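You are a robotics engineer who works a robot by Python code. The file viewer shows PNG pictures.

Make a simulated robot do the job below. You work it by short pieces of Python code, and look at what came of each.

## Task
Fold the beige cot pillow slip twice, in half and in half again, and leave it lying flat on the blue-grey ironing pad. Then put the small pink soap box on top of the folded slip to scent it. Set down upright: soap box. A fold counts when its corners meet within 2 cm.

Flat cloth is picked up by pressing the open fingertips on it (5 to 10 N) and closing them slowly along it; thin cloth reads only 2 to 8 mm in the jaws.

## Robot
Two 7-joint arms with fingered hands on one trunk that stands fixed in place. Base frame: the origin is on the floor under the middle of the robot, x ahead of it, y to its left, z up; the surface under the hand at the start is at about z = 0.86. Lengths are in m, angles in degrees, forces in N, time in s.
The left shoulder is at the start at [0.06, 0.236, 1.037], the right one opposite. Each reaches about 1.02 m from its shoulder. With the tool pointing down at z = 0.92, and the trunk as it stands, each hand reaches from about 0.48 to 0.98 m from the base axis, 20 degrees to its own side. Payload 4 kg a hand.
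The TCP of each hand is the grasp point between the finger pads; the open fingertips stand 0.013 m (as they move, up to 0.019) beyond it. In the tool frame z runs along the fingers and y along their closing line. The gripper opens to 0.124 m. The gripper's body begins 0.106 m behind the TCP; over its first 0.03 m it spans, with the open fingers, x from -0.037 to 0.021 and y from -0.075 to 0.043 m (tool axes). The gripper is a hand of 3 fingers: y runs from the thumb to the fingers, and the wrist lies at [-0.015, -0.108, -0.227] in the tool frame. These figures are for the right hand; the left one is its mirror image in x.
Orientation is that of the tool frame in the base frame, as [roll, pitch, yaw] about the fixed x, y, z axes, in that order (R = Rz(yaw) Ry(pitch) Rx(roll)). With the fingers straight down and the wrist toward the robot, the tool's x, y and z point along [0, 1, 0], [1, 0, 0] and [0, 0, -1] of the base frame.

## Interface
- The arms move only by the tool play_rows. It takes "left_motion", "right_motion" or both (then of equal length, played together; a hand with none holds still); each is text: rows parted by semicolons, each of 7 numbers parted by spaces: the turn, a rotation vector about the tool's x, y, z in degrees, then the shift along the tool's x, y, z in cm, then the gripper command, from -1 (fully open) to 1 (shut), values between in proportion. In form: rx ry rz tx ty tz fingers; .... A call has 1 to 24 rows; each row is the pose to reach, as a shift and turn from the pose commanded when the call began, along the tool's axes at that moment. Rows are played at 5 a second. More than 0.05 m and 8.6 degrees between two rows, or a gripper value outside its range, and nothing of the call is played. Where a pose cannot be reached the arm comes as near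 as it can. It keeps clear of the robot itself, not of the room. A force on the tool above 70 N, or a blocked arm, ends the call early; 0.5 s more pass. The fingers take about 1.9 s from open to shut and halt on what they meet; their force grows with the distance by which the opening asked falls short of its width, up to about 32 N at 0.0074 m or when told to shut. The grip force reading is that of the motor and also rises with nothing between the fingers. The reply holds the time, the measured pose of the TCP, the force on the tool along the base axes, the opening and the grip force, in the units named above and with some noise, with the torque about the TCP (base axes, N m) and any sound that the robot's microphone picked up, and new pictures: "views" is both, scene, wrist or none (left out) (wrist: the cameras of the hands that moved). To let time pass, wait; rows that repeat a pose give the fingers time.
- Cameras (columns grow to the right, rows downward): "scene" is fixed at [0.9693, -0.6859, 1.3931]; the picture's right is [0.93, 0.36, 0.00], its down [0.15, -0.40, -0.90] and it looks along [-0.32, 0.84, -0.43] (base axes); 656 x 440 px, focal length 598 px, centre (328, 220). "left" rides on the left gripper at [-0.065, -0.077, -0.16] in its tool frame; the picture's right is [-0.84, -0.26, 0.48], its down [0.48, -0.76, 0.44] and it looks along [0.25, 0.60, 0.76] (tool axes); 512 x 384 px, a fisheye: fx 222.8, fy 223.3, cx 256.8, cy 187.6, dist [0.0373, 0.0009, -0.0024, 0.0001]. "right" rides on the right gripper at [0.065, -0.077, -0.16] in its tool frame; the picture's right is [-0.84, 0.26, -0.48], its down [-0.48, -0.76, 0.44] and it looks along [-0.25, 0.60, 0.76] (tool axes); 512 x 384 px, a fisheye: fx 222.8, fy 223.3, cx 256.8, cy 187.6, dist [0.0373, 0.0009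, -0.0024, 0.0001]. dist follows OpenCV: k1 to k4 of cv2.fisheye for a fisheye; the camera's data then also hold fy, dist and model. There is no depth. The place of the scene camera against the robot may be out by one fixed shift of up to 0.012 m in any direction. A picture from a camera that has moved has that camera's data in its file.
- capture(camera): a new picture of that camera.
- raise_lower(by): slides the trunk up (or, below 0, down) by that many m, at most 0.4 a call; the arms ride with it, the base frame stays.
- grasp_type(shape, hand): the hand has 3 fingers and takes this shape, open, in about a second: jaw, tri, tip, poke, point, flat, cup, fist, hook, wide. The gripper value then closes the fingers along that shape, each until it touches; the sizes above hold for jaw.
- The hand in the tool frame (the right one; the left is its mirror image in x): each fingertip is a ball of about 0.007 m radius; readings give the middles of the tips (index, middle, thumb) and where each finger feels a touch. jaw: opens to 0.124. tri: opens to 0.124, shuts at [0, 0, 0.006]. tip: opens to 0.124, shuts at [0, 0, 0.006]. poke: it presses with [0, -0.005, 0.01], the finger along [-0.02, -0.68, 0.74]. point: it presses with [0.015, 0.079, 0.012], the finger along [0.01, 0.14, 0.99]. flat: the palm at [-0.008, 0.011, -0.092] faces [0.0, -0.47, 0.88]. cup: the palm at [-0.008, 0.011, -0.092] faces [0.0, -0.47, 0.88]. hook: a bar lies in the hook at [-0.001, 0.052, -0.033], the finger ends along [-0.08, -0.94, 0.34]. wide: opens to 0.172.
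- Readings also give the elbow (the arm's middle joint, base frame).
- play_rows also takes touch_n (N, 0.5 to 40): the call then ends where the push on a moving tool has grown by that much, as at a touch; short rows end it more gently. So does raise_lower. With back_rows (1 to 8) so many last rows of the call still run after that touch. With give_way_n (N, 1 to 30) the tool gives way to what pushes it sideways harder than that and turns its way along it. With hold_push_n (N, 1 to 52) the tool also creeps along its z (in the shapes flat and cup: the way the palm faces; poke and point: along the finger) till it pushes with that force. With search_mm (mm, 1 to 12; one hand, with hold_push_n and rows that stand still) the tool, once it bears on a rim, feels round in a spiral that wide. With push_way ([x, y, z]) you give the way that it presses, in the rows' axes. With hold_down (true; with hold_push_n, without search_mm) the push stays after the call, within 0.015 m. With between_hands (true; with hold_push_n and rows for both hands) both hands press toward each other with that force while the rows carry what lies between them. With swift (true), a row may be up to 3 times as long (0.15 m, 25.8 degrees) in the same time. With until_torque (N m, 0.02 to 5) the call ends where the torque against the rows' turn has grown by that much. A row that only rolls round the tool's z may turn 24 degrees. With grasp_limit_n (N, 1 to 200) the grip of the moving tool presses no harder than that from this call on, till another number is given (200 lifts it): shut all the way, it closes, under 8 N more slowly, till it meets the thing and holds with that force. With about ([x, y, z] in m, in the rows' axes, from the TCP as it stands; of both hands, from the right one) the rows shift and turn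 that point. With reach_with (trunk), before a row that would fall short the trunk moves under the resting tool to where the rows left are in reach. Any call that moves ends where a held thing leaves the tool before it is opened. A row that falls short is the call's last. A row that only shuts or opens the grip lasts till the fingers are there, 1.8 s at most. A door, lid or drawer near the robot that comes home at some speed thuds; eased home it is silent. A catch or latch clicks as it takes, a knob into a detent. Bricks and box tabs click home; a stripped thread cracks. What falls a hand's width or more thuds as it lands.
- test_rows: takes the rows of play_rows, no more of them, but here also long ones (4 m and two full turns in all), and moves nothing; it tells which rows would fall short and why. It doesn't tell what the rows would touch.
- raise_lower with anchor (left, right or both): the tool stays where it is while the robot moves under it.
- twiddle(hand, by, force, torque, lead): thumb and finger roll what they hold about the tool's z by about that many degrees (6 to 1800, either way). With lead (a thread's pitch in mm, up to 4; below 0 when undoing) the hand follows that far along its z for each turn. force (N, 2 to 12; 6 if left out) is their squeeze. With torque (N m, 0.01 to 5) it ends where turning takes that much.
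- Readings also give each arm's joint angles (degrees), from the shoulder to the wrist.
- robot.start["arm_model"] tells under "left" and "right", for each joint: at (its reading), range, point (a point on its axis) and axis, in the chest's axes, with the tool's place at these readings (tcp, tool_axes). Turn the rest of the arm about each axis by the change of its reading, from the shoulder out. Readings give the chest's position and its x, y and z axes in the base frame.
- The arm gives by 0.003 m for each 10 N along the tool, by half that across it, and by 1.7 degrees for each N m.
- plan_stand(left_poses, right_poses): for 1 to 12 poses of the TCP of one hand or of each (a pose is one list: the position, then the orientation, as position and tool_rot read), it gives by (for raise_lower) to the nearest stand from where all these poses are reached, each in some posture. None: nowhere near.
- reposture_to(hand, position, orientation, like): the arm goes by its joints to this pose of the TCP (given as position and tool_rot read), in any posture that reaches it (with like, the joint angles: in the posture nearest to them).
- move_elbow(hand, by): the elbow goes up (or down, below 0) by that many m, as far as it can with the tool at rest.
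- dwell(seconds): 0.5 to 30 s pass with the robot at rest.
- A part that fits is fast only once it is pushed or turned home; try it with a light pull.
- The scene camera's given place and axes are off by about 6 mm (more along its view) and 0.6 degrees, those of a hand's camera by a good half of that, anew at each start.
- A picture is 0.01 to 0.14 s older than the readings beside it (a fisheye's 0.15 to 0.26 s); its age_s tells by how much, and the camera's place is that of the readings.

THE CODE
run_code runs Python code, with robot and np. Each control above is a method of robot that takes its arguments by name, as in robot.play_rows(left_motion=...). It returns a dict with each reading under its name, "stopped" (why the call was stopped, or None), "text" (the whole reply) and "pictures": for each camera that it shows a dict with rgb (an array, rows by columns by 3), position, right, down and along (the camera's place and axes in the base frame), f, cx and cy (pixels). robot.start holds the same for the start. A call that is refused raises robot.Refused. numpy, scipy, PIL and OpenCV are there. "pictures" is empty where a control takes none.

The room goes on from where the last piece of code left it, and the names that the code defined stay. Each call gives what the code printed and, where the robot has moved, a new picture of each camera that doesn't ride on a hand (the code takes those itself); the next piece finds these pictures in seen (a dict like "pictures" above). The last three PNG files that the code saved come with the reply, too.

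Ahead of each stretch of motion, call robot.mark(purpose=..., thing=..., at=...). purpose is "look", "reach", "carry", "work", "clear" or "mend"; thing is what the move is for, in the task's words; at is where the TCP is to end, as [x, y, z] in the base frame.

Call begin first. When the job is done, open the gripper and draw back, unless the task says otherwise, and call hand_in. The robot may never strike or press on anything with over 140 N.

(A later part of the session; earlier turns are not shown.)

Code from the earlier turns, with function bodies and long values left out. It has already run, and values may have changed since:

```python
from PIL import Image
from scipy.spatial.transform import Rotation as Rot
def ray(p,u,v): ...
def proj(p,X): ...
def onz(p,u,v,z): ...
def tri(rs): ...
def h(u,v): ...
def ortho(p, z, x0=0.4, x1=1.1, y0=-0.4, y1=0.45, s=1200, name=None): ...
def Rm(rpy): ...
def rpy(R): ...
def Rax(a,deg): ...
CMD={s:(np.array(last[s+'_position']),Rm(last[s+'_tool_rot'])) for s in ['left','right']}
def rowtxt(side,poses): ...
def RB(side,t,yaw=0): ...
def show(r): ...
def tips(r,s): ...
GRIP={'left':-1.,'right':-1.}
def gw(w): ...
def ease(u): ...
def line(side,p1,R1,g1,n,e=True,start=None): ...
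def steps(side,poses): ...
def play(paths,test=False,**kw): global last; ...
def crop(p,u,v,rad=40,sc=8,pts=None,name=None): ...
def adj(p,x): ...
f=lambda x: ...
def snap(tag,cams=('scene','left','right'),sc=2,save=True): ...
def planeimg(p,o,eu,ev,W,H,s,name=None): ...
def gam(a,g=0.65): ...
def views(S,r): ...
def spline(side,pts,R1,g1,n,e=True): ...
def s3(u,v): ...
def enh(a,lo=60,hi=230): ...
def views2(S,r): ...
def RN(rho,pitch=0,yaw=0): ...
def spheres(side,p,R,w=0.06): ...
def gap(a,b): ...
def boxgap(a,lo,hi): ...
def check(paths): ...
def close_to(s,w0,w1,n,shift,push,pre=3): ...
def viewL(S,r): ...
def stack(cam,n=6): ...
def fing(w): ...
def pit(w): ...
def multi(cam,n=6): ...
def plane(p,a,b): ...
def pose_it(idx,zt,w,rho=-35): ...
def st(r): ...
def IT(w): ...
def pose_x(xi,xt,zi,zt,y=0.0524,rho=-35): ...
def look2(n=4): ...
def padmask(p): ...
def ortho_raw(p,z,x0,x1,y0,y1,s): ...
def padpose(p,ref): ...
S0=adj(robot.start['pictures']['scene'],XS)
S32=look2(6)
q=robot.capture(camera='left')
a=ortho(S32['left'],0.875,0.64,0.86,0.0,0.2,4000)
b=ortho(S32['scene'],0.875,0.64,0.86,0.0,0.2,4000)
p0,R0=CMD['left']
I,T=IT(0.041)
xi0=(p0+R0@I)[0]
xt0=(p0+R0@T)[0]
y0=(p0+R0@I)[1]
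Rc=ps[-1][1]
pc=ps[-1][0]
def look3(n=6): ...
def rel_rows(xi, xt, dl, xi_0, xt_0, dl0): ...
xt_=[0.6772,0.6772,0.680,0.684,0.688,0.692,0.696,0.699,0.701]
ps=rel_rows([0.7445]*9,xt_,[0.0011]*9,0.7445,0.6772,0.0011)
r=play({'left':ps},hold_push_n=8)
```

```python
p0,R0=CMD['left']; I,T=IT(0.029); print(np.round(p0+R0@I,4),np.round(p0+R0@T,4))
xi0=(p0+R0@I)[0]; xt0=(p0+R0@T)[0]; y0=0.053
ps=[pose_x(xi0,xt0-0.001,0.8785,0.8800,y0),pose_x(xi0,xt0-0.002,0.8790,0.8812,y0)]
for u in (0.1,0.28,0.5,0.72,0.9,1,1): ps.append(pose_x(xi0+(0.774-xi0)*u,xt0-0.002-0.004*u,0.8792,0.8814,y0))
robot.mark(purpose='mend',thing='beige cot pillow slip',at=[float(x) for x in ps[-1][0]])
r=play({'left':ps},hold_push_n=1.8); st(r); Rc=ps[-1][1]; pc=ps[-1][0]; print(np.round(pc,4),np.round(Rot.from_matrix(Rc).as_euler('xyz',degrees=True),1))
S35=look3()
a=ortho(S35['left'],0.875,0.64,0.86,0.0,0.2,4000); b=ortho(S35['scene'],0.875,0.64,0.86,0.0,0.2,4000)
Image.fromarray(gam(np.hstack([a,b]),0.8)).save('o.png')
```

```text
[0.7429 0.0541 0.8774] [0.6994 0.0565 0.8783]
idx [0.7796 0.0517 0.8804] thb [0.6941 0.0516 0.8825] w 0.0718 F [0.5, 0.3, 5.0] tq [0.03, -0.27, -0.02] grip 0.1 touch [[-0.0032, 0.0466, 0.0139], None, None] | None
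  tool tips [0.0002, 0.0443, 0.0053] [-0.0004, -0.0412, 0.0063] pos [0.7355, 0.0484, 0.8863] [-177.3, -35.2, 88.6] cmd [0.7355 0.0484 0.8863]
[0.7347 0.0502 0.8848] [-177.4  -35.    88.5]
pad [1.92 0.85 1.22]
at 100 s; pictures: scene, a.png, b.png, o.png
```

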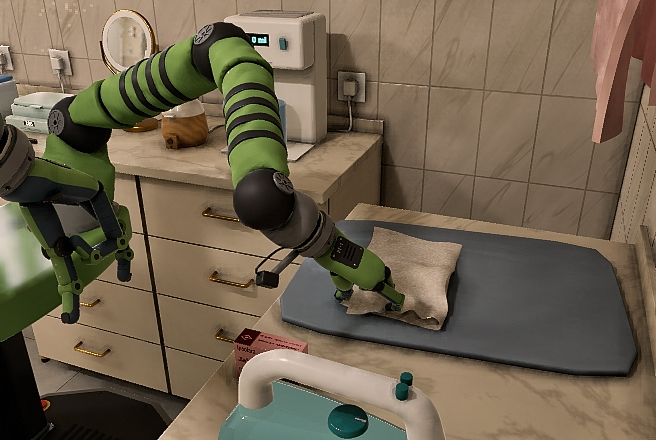

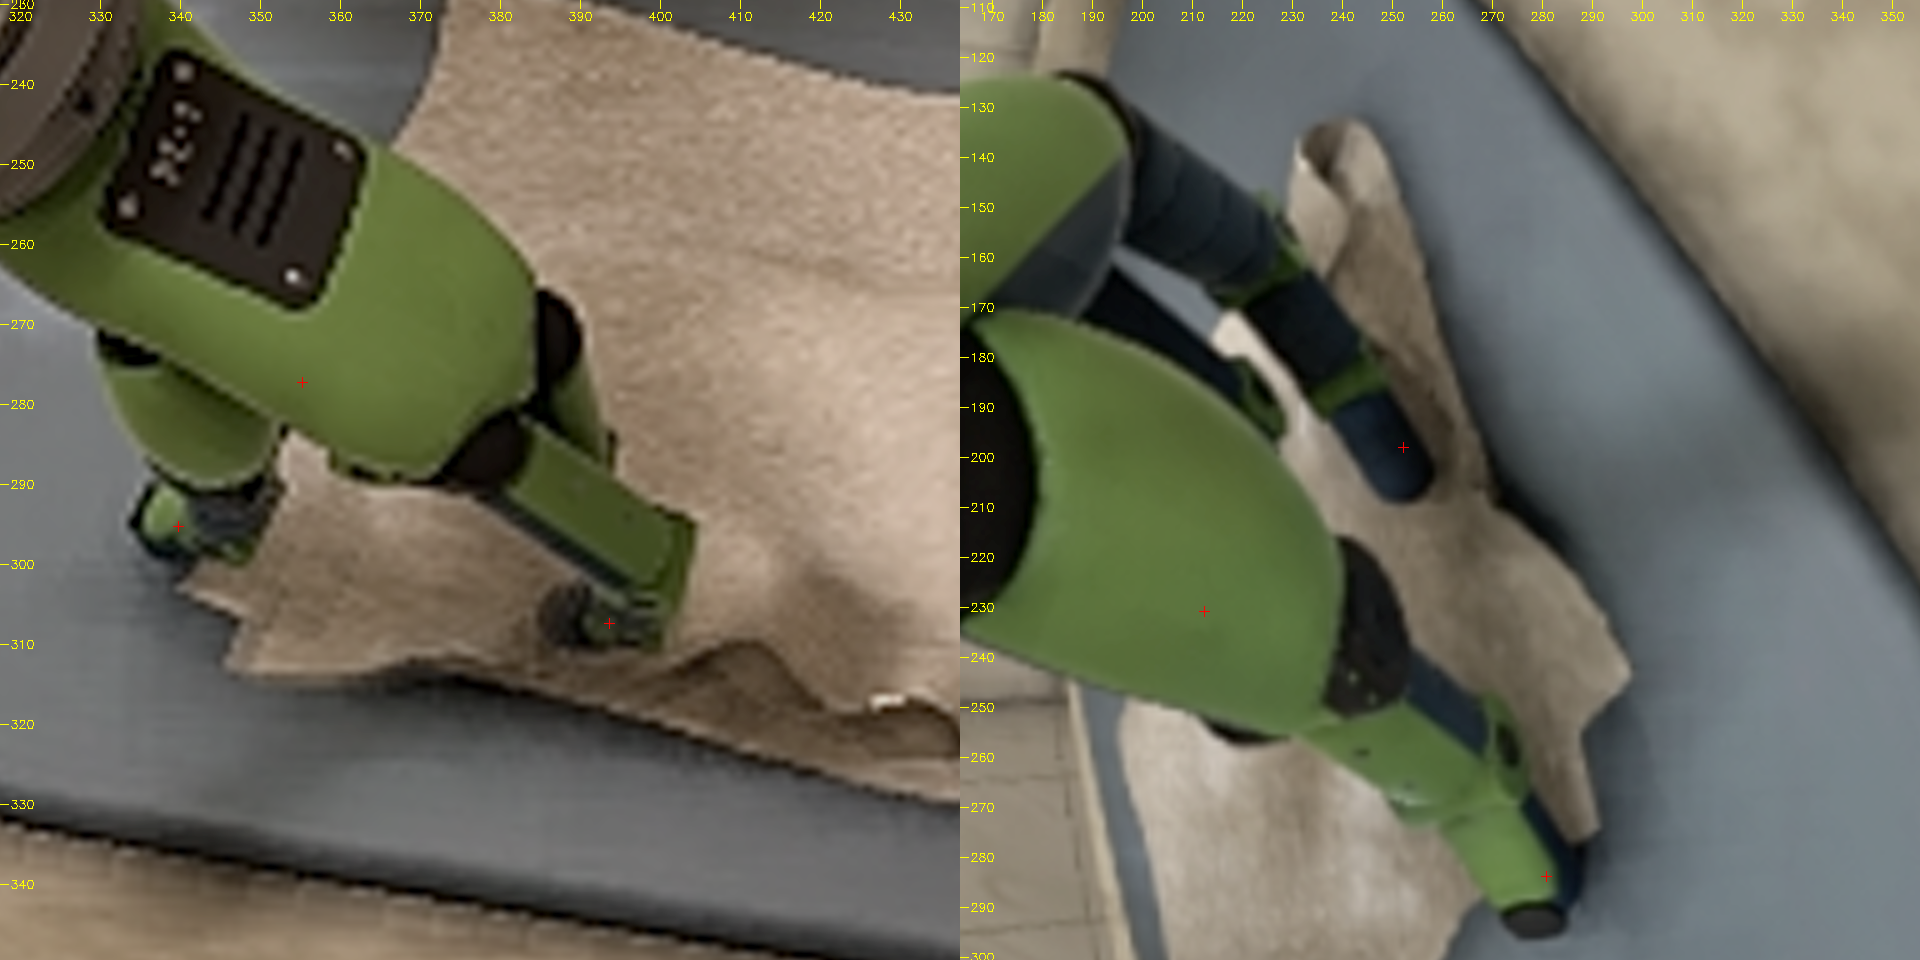

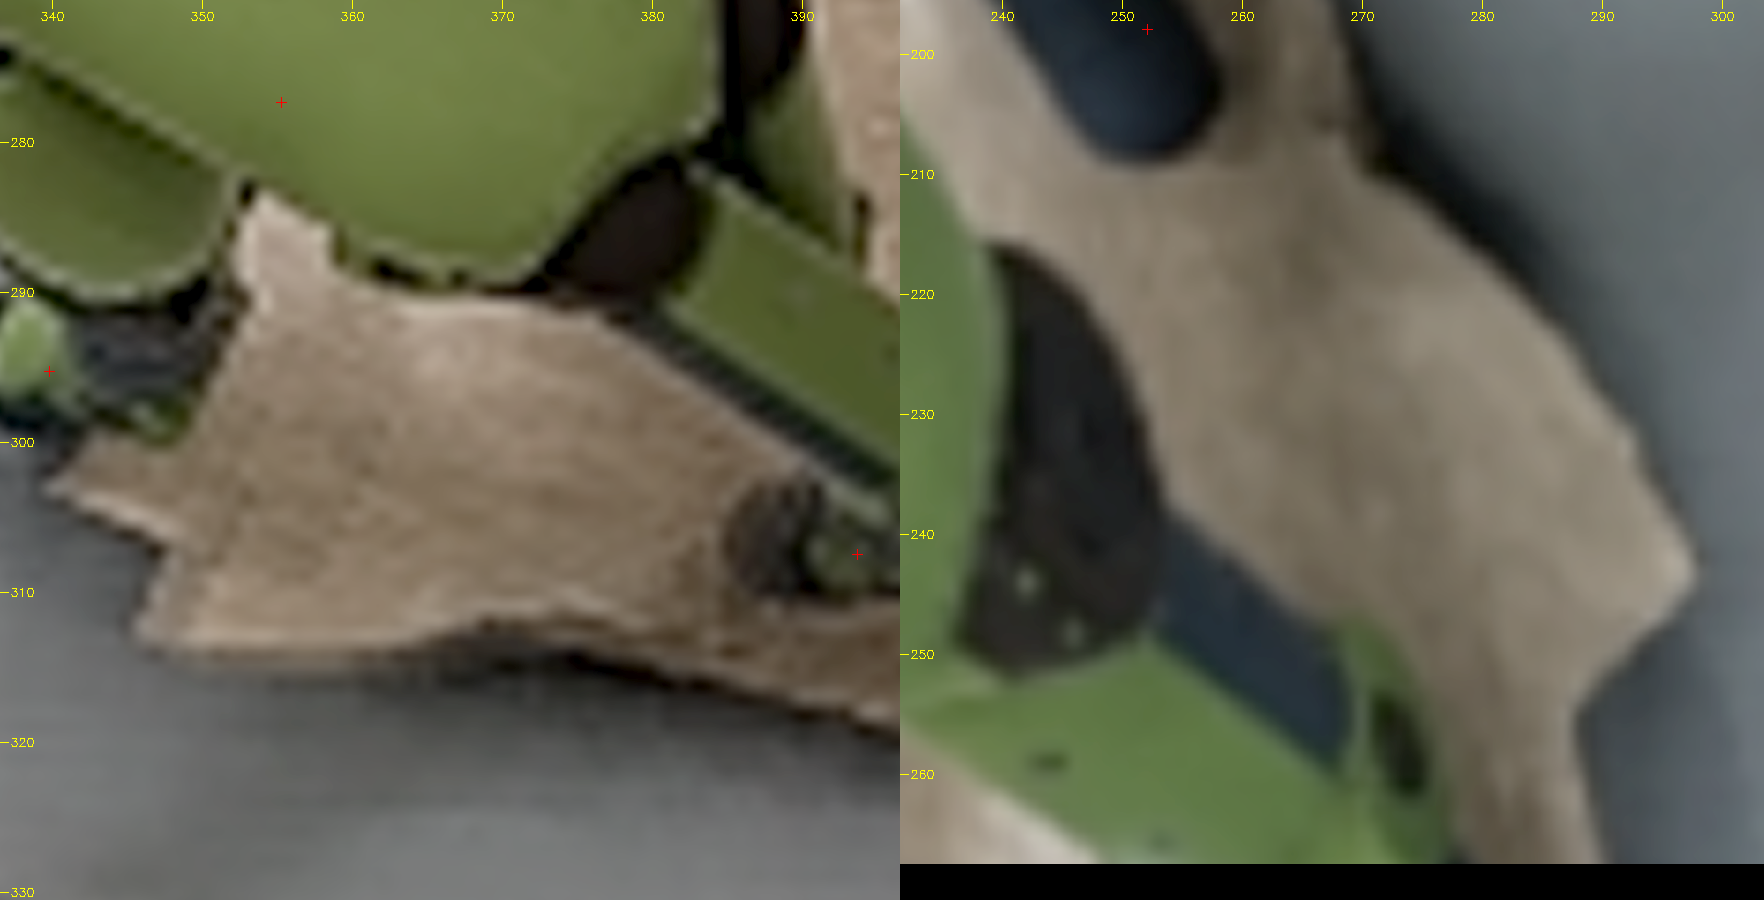

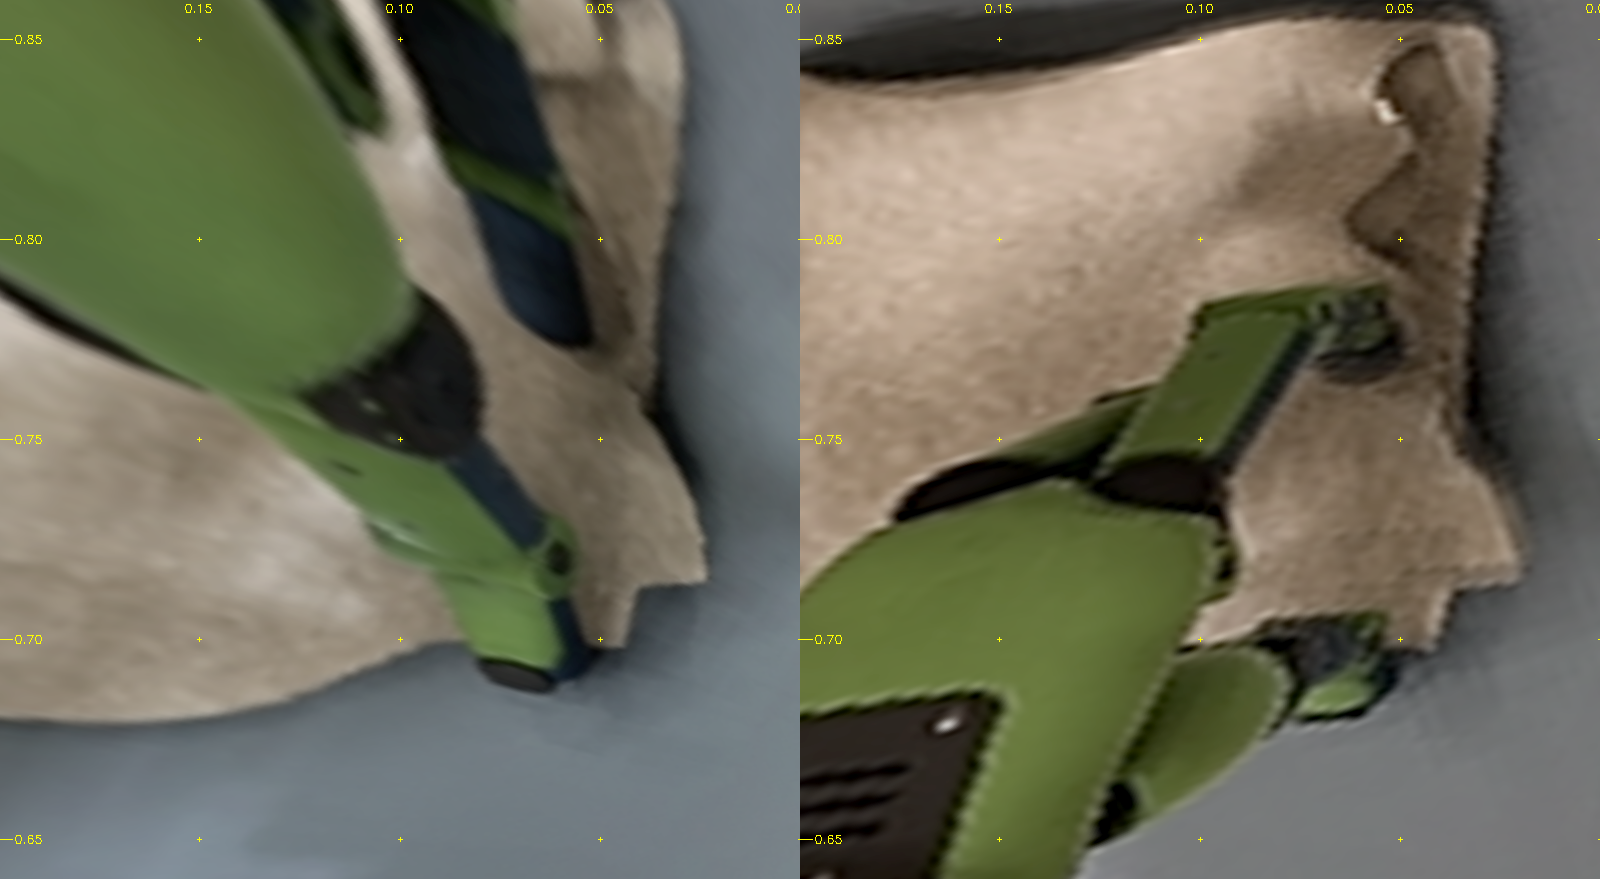

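```python
r=robot.dwell(seconds=0.5); st(r)
```

```text
idx [0.7737 0.051  0.8806] thb [0.6937 0.0522 0.8825] w 0.0653 F [0.3, 0.1, 2.7] tq [0.01, -0.14, 0.01] grip 0.2 touch [[-0.004, 0.04, 0.0129], None, None] | None
  tool tips [-0.0004, 0.0388, 0.0042] [-0.0004, -0.0412, 0.0063] pos [0.7351, 0.0489, 0.886] [-176.8, -35.2, 88.2] cmd [0.7355 0.0484 0.8863]
at 100 s; pictures: scene
```

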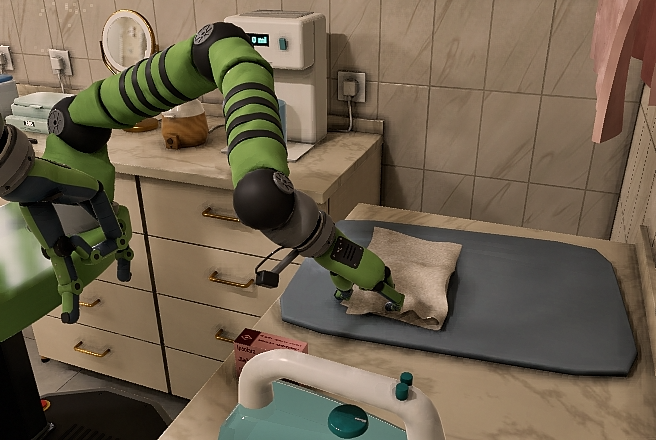

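```python
CMD['left']=(np.array(r['left_position']),Rm(r['left_tool_rot']))
def rel_rows(xi,xt,dl,dz,xi_0,xt_0,dl0):
    pa,Ra,_=pose_x(xi_0,xt_0,0.88,0.88+dl0); p0,R0=CMD['left']; out=[]
    for a,b,d,z in zip(xi,xt,dl,dz):
        p,R,g=pose_x(a,b,0.88+z,0.88+z+d); out.append((p0+(p-pa),R@Ra.T@R0,g))
    return out
w0=(1-GRIP['left'])*0.062; print(w0)
xi0=0.7742; xt0=xi0-w0-0.0145
xt_=xt0+np.array([0,0,0.003,0.0065,0.010,0.0135,0.017,0.020])
xi_=xi0-np.array([0,0,0.0005,0.001,0.0015,0.002,0.0025,0.003])
ps=rel_rows(xi_,xt_,[0.0006]+[-0.0002]*7,[0.0003]+[0.0005]*7,xi0,xt0,0.0022)
robot.mark(purpose='reach',thing='beige cot pillow slip',at=[float(x) for x in ps[-1][0]])
r=play({'left':ps}); st(r)
S36=look3()
```

```text
0.06606558613756504
idx [0.7672 0.0528 0.8822] thb [0.7143 0.0545 0.8795] w 0.0405 F [0.2, 0.0, 1.5] tq [0.01, 0.01, -0.01] grip 7.5 touch [None, None, [-0.0053, -0.0272, 0.0144]] | None
  tool tips [-0.0002, 0.024, 0.0037] [-0.001, -0.0288, 0.008] pos [0.7433, 0.0508, 0.8859] [-178.3, -35.0, 89.2] cmd [0.7435 0.0489 0.8856]
pad [1.92 0.84 1.22]
at 103 s; pictures: scene, a.png, b.png
```

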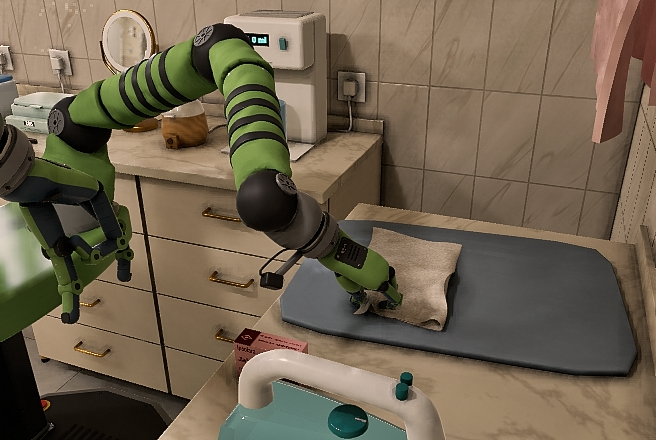

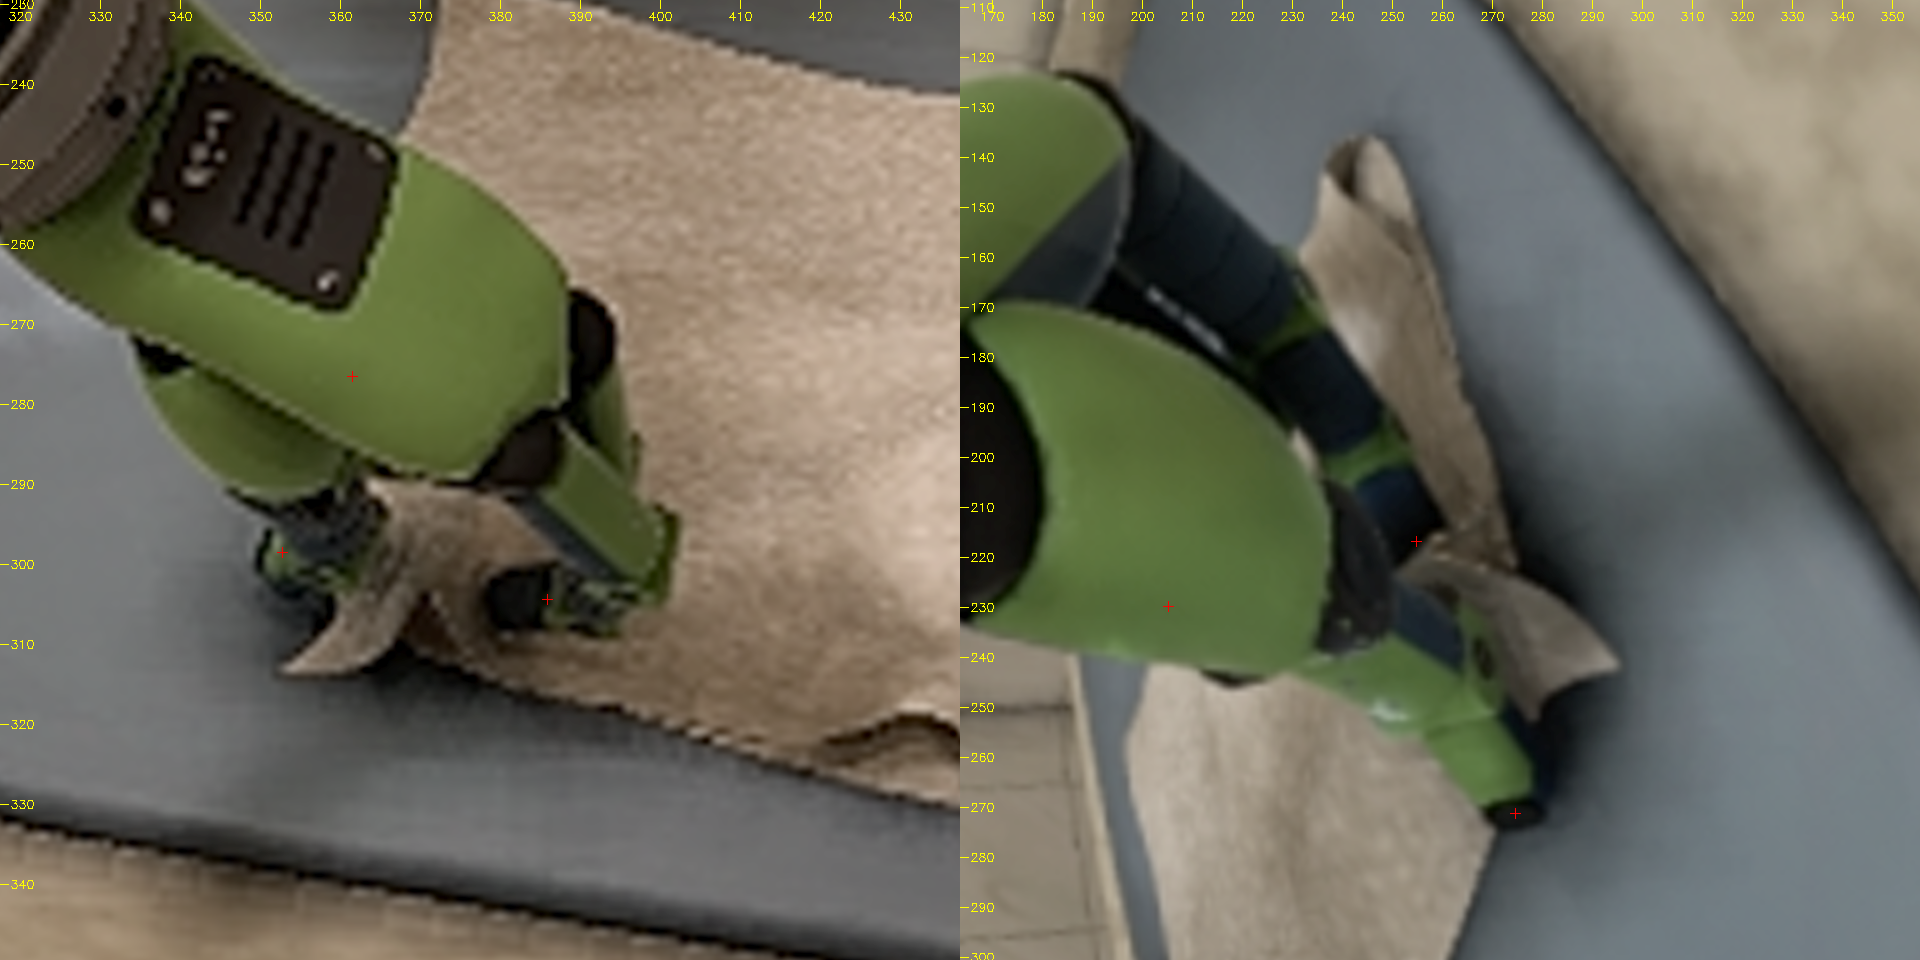

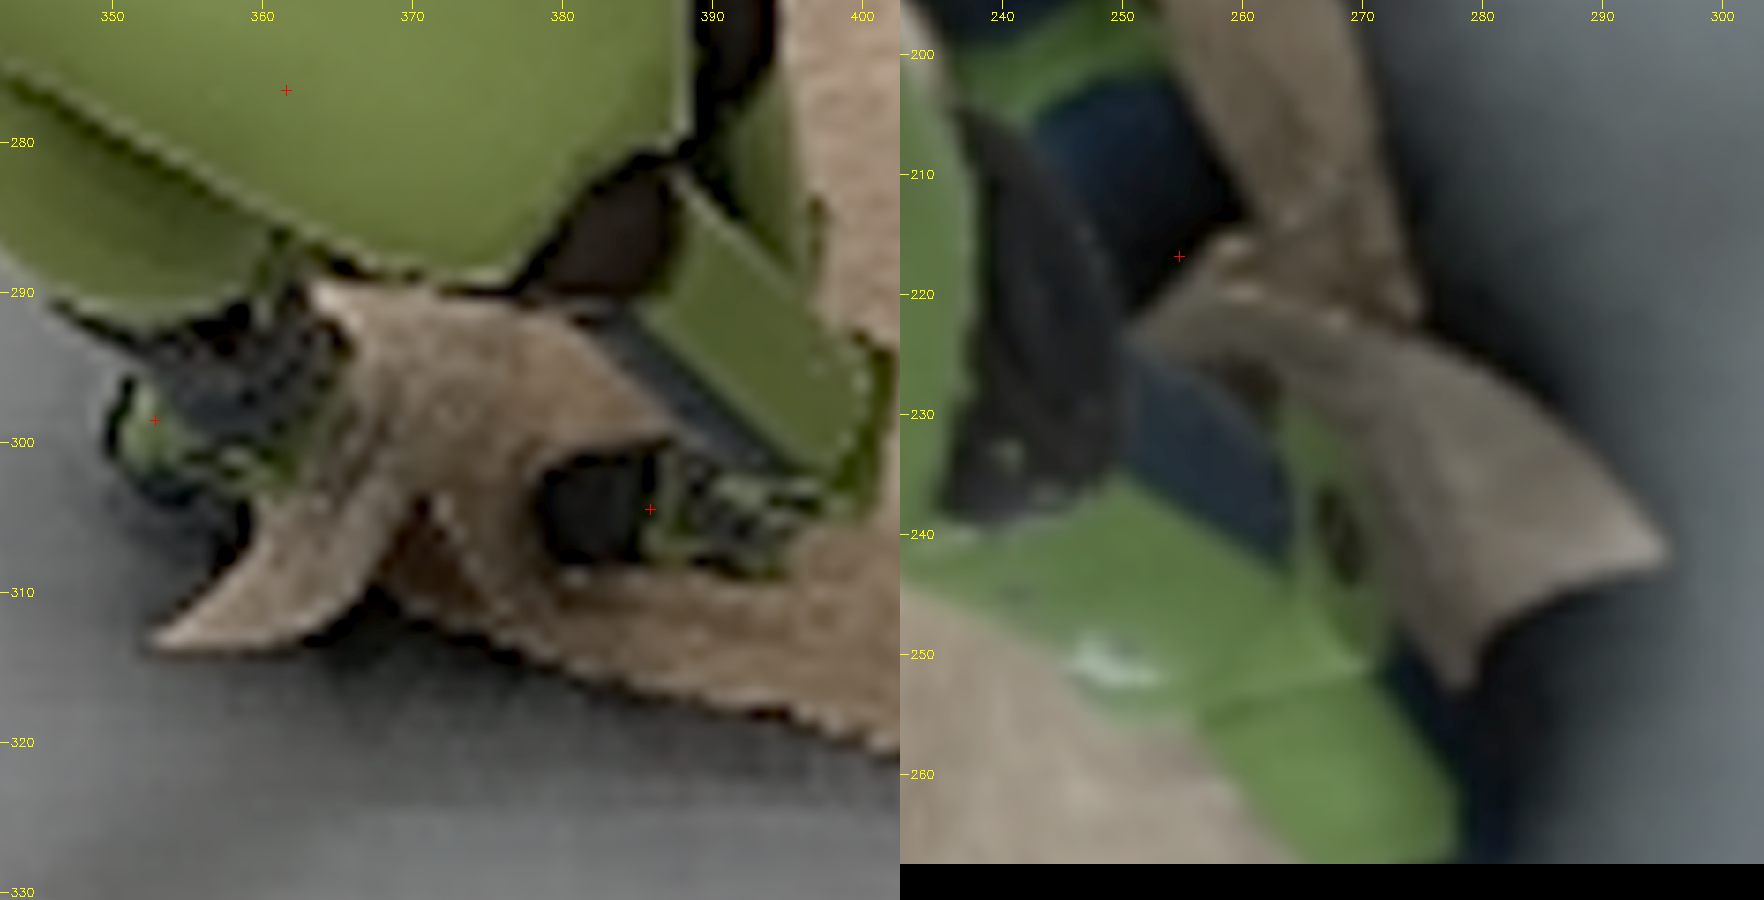

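```python
P,L=S36['scene'],S36['left']
for z in (0.874,0.88,0.885): 
    X=onz(L,277.8,252.7,z); print(z,np.round(X,4),np.round(proj(P,X[None])[0],1))
print('top corner',tri([ray(P,352.5,313.3),ray(L,295.5,241.3)]))
print('peak',tri([ray(P,370.5,302.5),ray(L,258,216)]))
print([np.round(onz(P,*uv,0.874),4) for uv in [(367,309.5),(372,312),(378,314),(390,317.5)]])
print([np.round(onz(S35['scene'],*uv,0.874),4) for uv in [(340,303),(348,306.5),(374,313.5),(380,315),(390,317)]])
ims=[gam(crop(S['scene'],400,305,60,7),0.7) for S in (S35,S36)]
Image.fromarray(np.hstack(ims)).save('a.png')
M=multi('scene',12); im=crop(M,368,305,16,28).astype(float); Image.fromarray(np.clip(255*(im/160)**0.6,0,255).astype(np.uint8)).save('b.png')
```

```text
0.874 [0.7283 0.0491 0.874 ] [360.3 305.2]
0.88 [0.725 0.041 0.88 ] [356.6 304.2]
0.885 [0.7222 0.0342 0.885 ] [353.4 303.4]
top corner (array([0.72476928, 0.02264525, 0.87494969]), [np.float64(0.0003231850598692171), np.float64(0.00032318505986907745)])
peak (array([0.75075969, 0.02713123, 0.89695874]), [np.float64(0.0005620653467556851), np.float64(0.0005620653467556283)])
[array([0.7413, 0.0417, 0.874 ]), array([0.7503, 0.038 , 0.874 ]), array([0.7602, 0.0362, 0.874 ]), array([0.7793, 0.0338, 0.874 ])]
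[array([0.6973, 0.0438, 0.874 ]), array([0.712 , 0.0391, 0.874 ]), array([0.7543, 0.0353, 0.874 ]), array([0.7638, 0.0348, 0.874 ]), array([0.779 , 0.0351, 0.874 ])]
at 103 s; pictures: a.png, b.png
```

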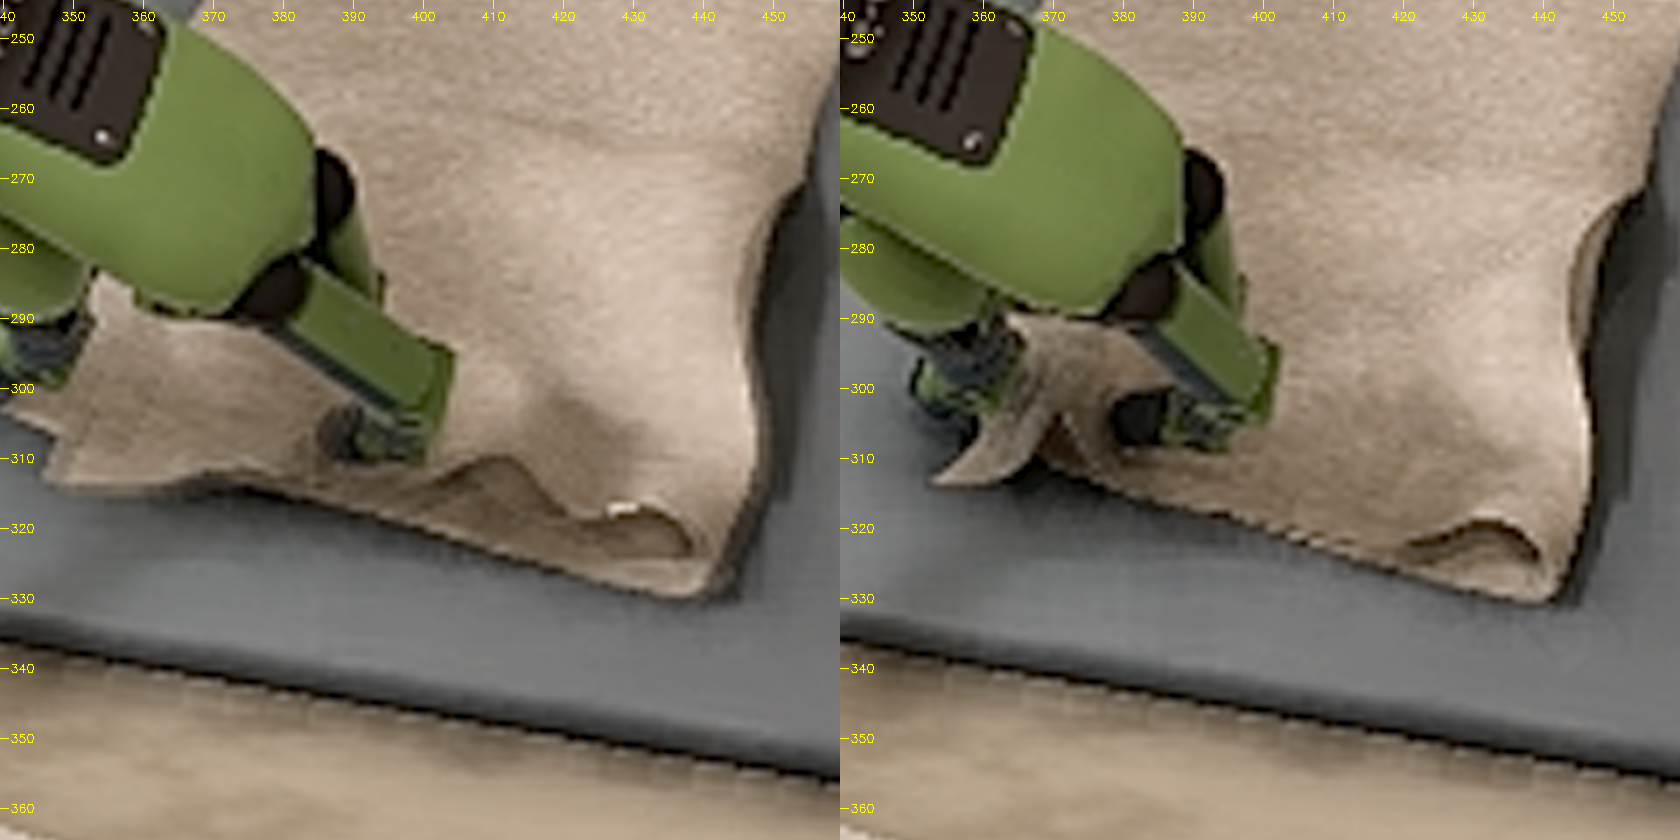

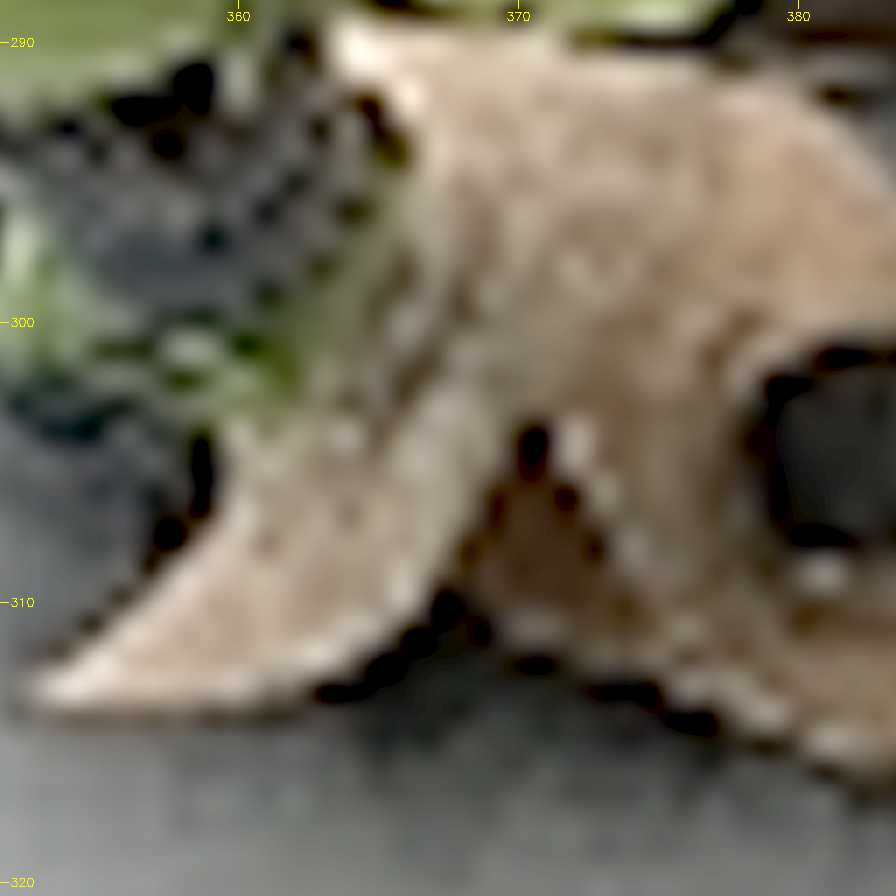

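```python
p0,R0=CMD['left']; w0=(1-GRIP['left'])*0.062
ps=[(p0+np.array([0.0,0,0.0003])*min(1,k/3),R0,gw(w)) for k,w in enumerate([0.034,0.029,0.024,0.019,0.014,0.009,0.004,0.0,0.0,0.0],1)]
robot.mark(purpose='reach',thing='beige cot pillow slip',at=[float(x) for x in ps[-1][0]])
r=play({'left':ps}); st(r)
S37=look3()
```

```text
idx [0.7517 0.0532 0.8825] thb [0.7329 0.0535 0.8801] w 0.0077 F [-0.3, 1.4, 0.7] tq [0.01, -0.02, 0.02] grip 7.3 touch [None, None, [-0.0065, -0.0111, 0.0147]] | None
  tool tips [0.0, 0.008, 0.004] [-0.0014, -0.0107, 0.0066] pos [0.7438, 0.0509, 0.886] [-178.3, -35.0, 89.1] cmd [0.7435 0.0489 0.8859]
pad [1.92 0.86 1.22]
at 106 s; pictures: scene, a.png, b.png
```

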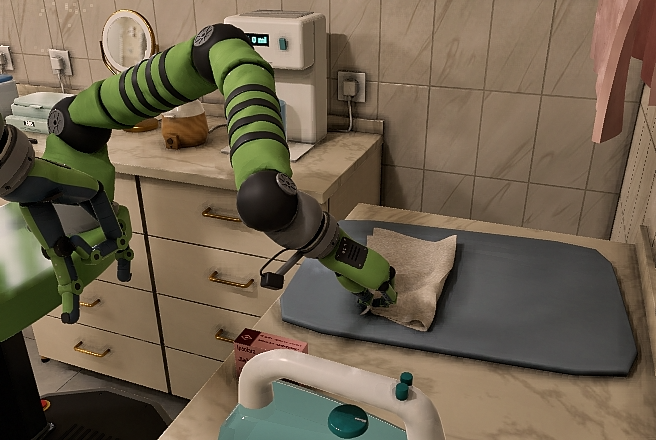

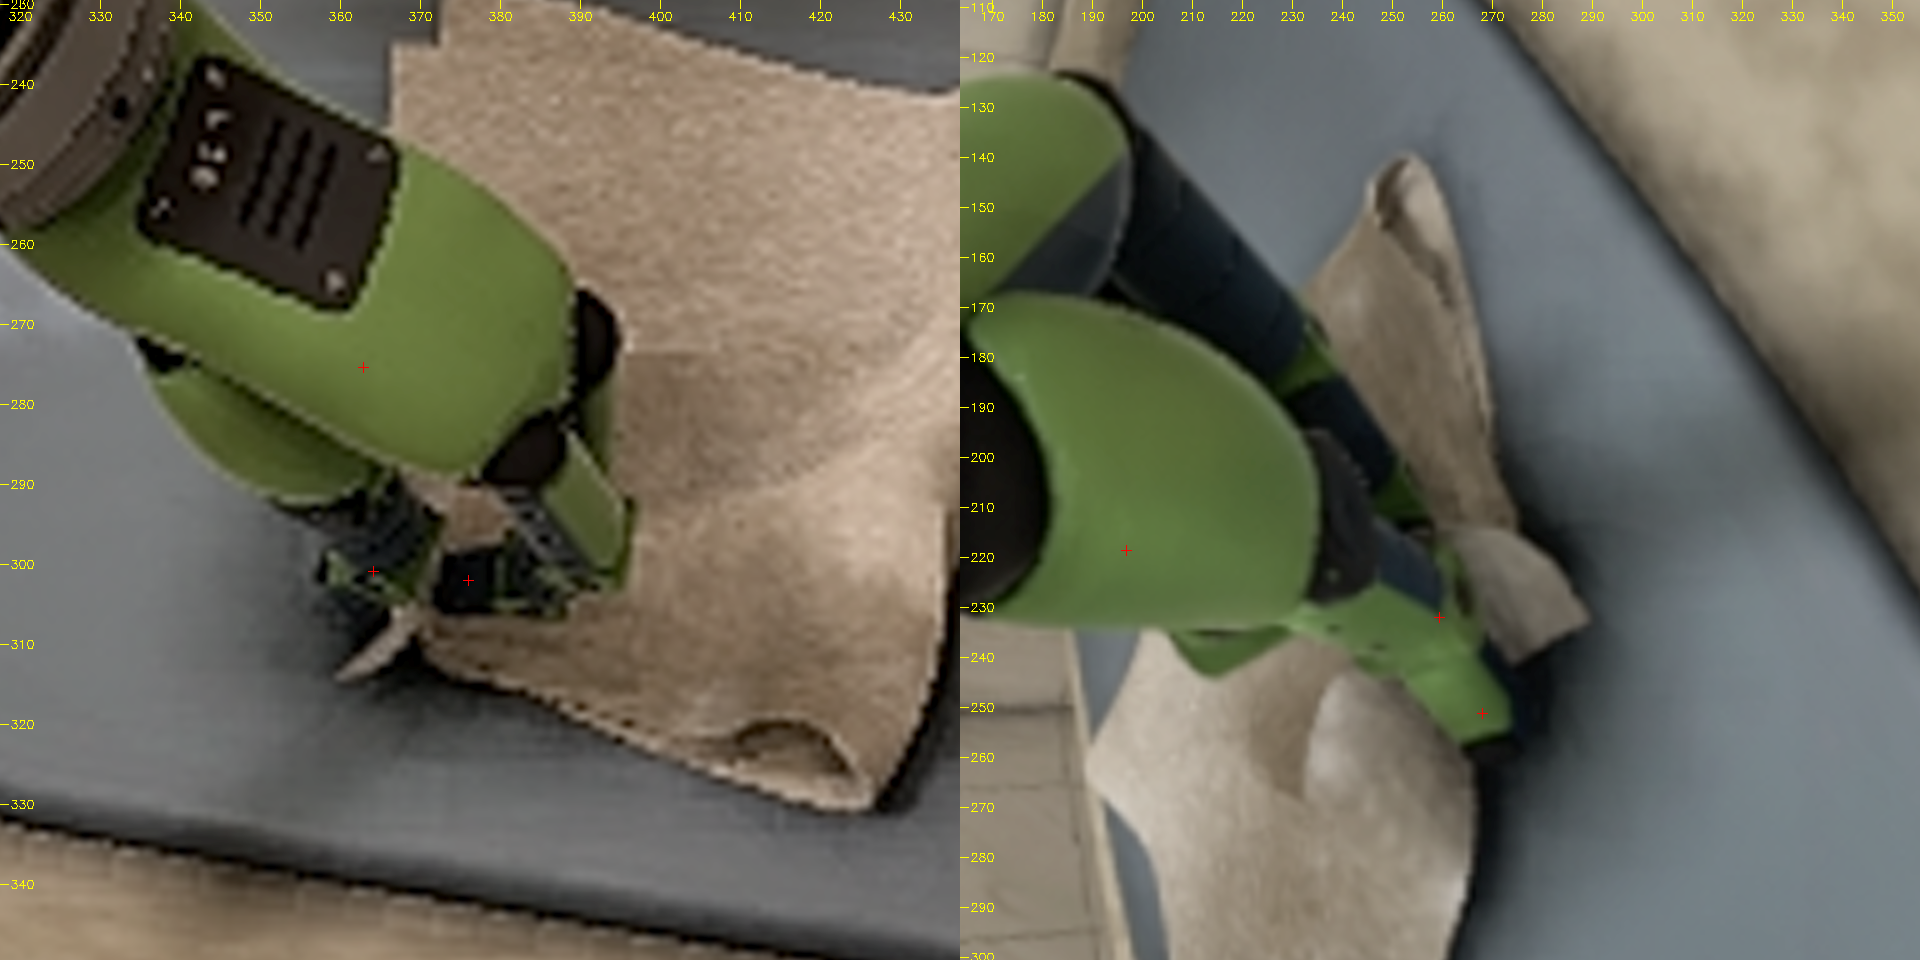

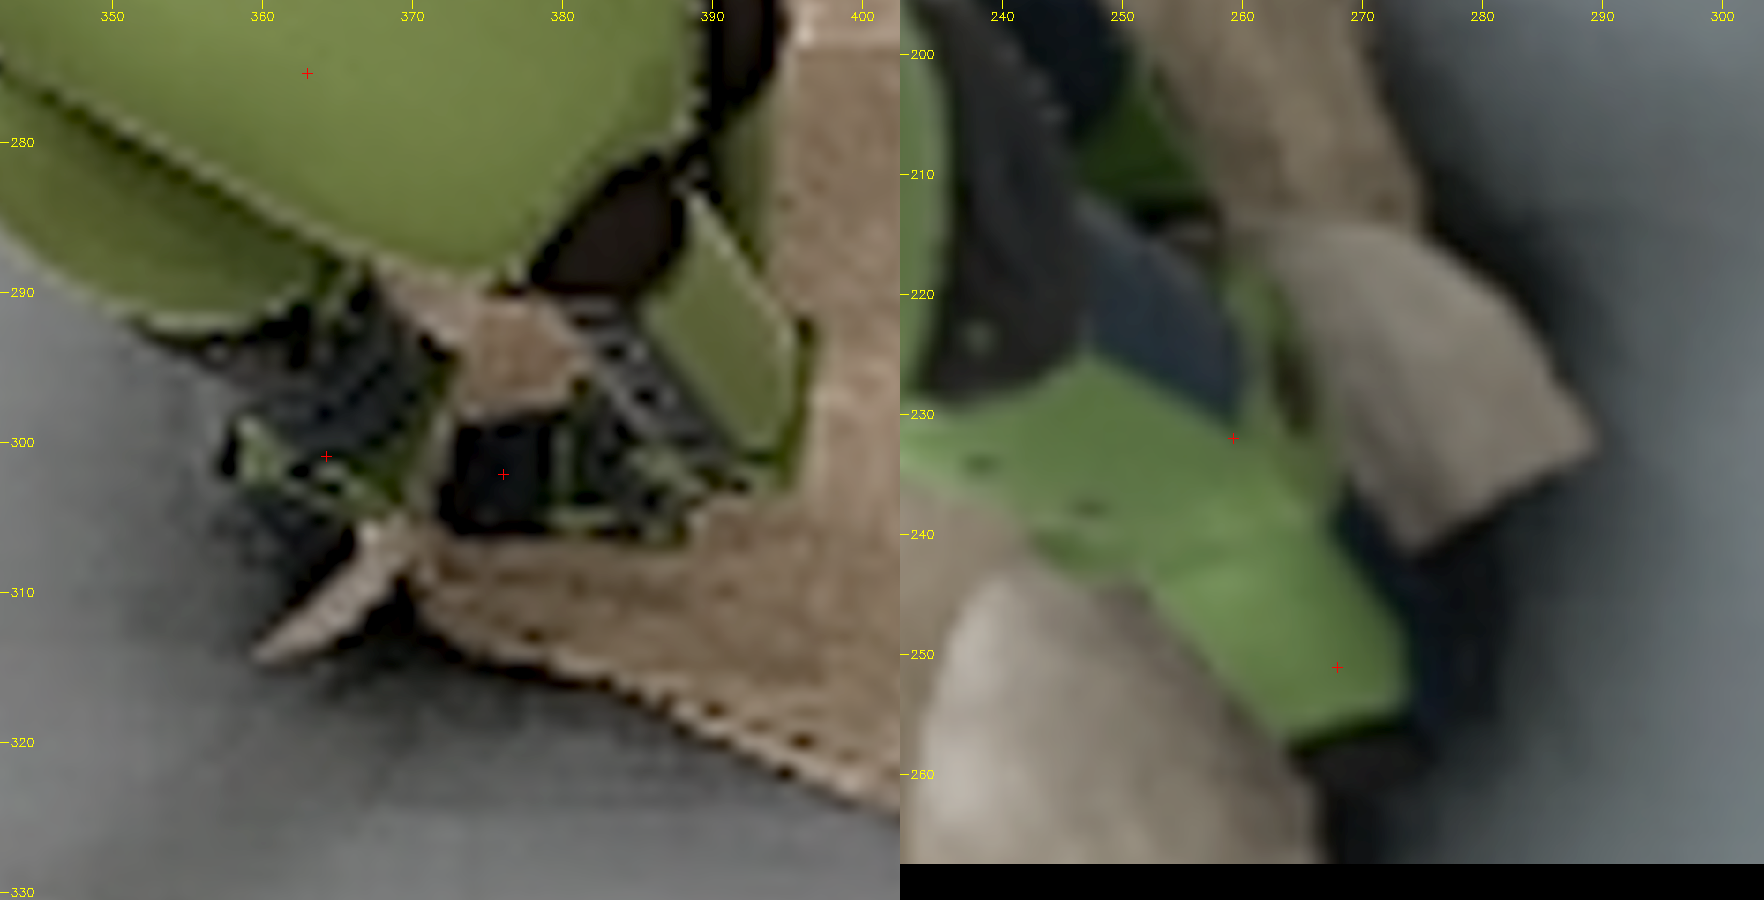

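```python
a=ortho(S37['scene'],0.875,0.62,0.90,-0.01,0.36,2400); b=ortho(S36['scene'],0.875,0.62,0.90,-0.01,0.36,2400)
Image.fromarray(gam(np.hstack([a,b]),0.8)).save('o.png')
Image.fromarray(gam(crop(S37['scene'],405,275,65,8),0.8)).save('a.png')
Image.fromarray(S37['left']['rgb']).resize((1280,960),Image.LANCZOS).save('b.png')
```

```text
at 106 s; pictures: o.png, a.png, b.png
```

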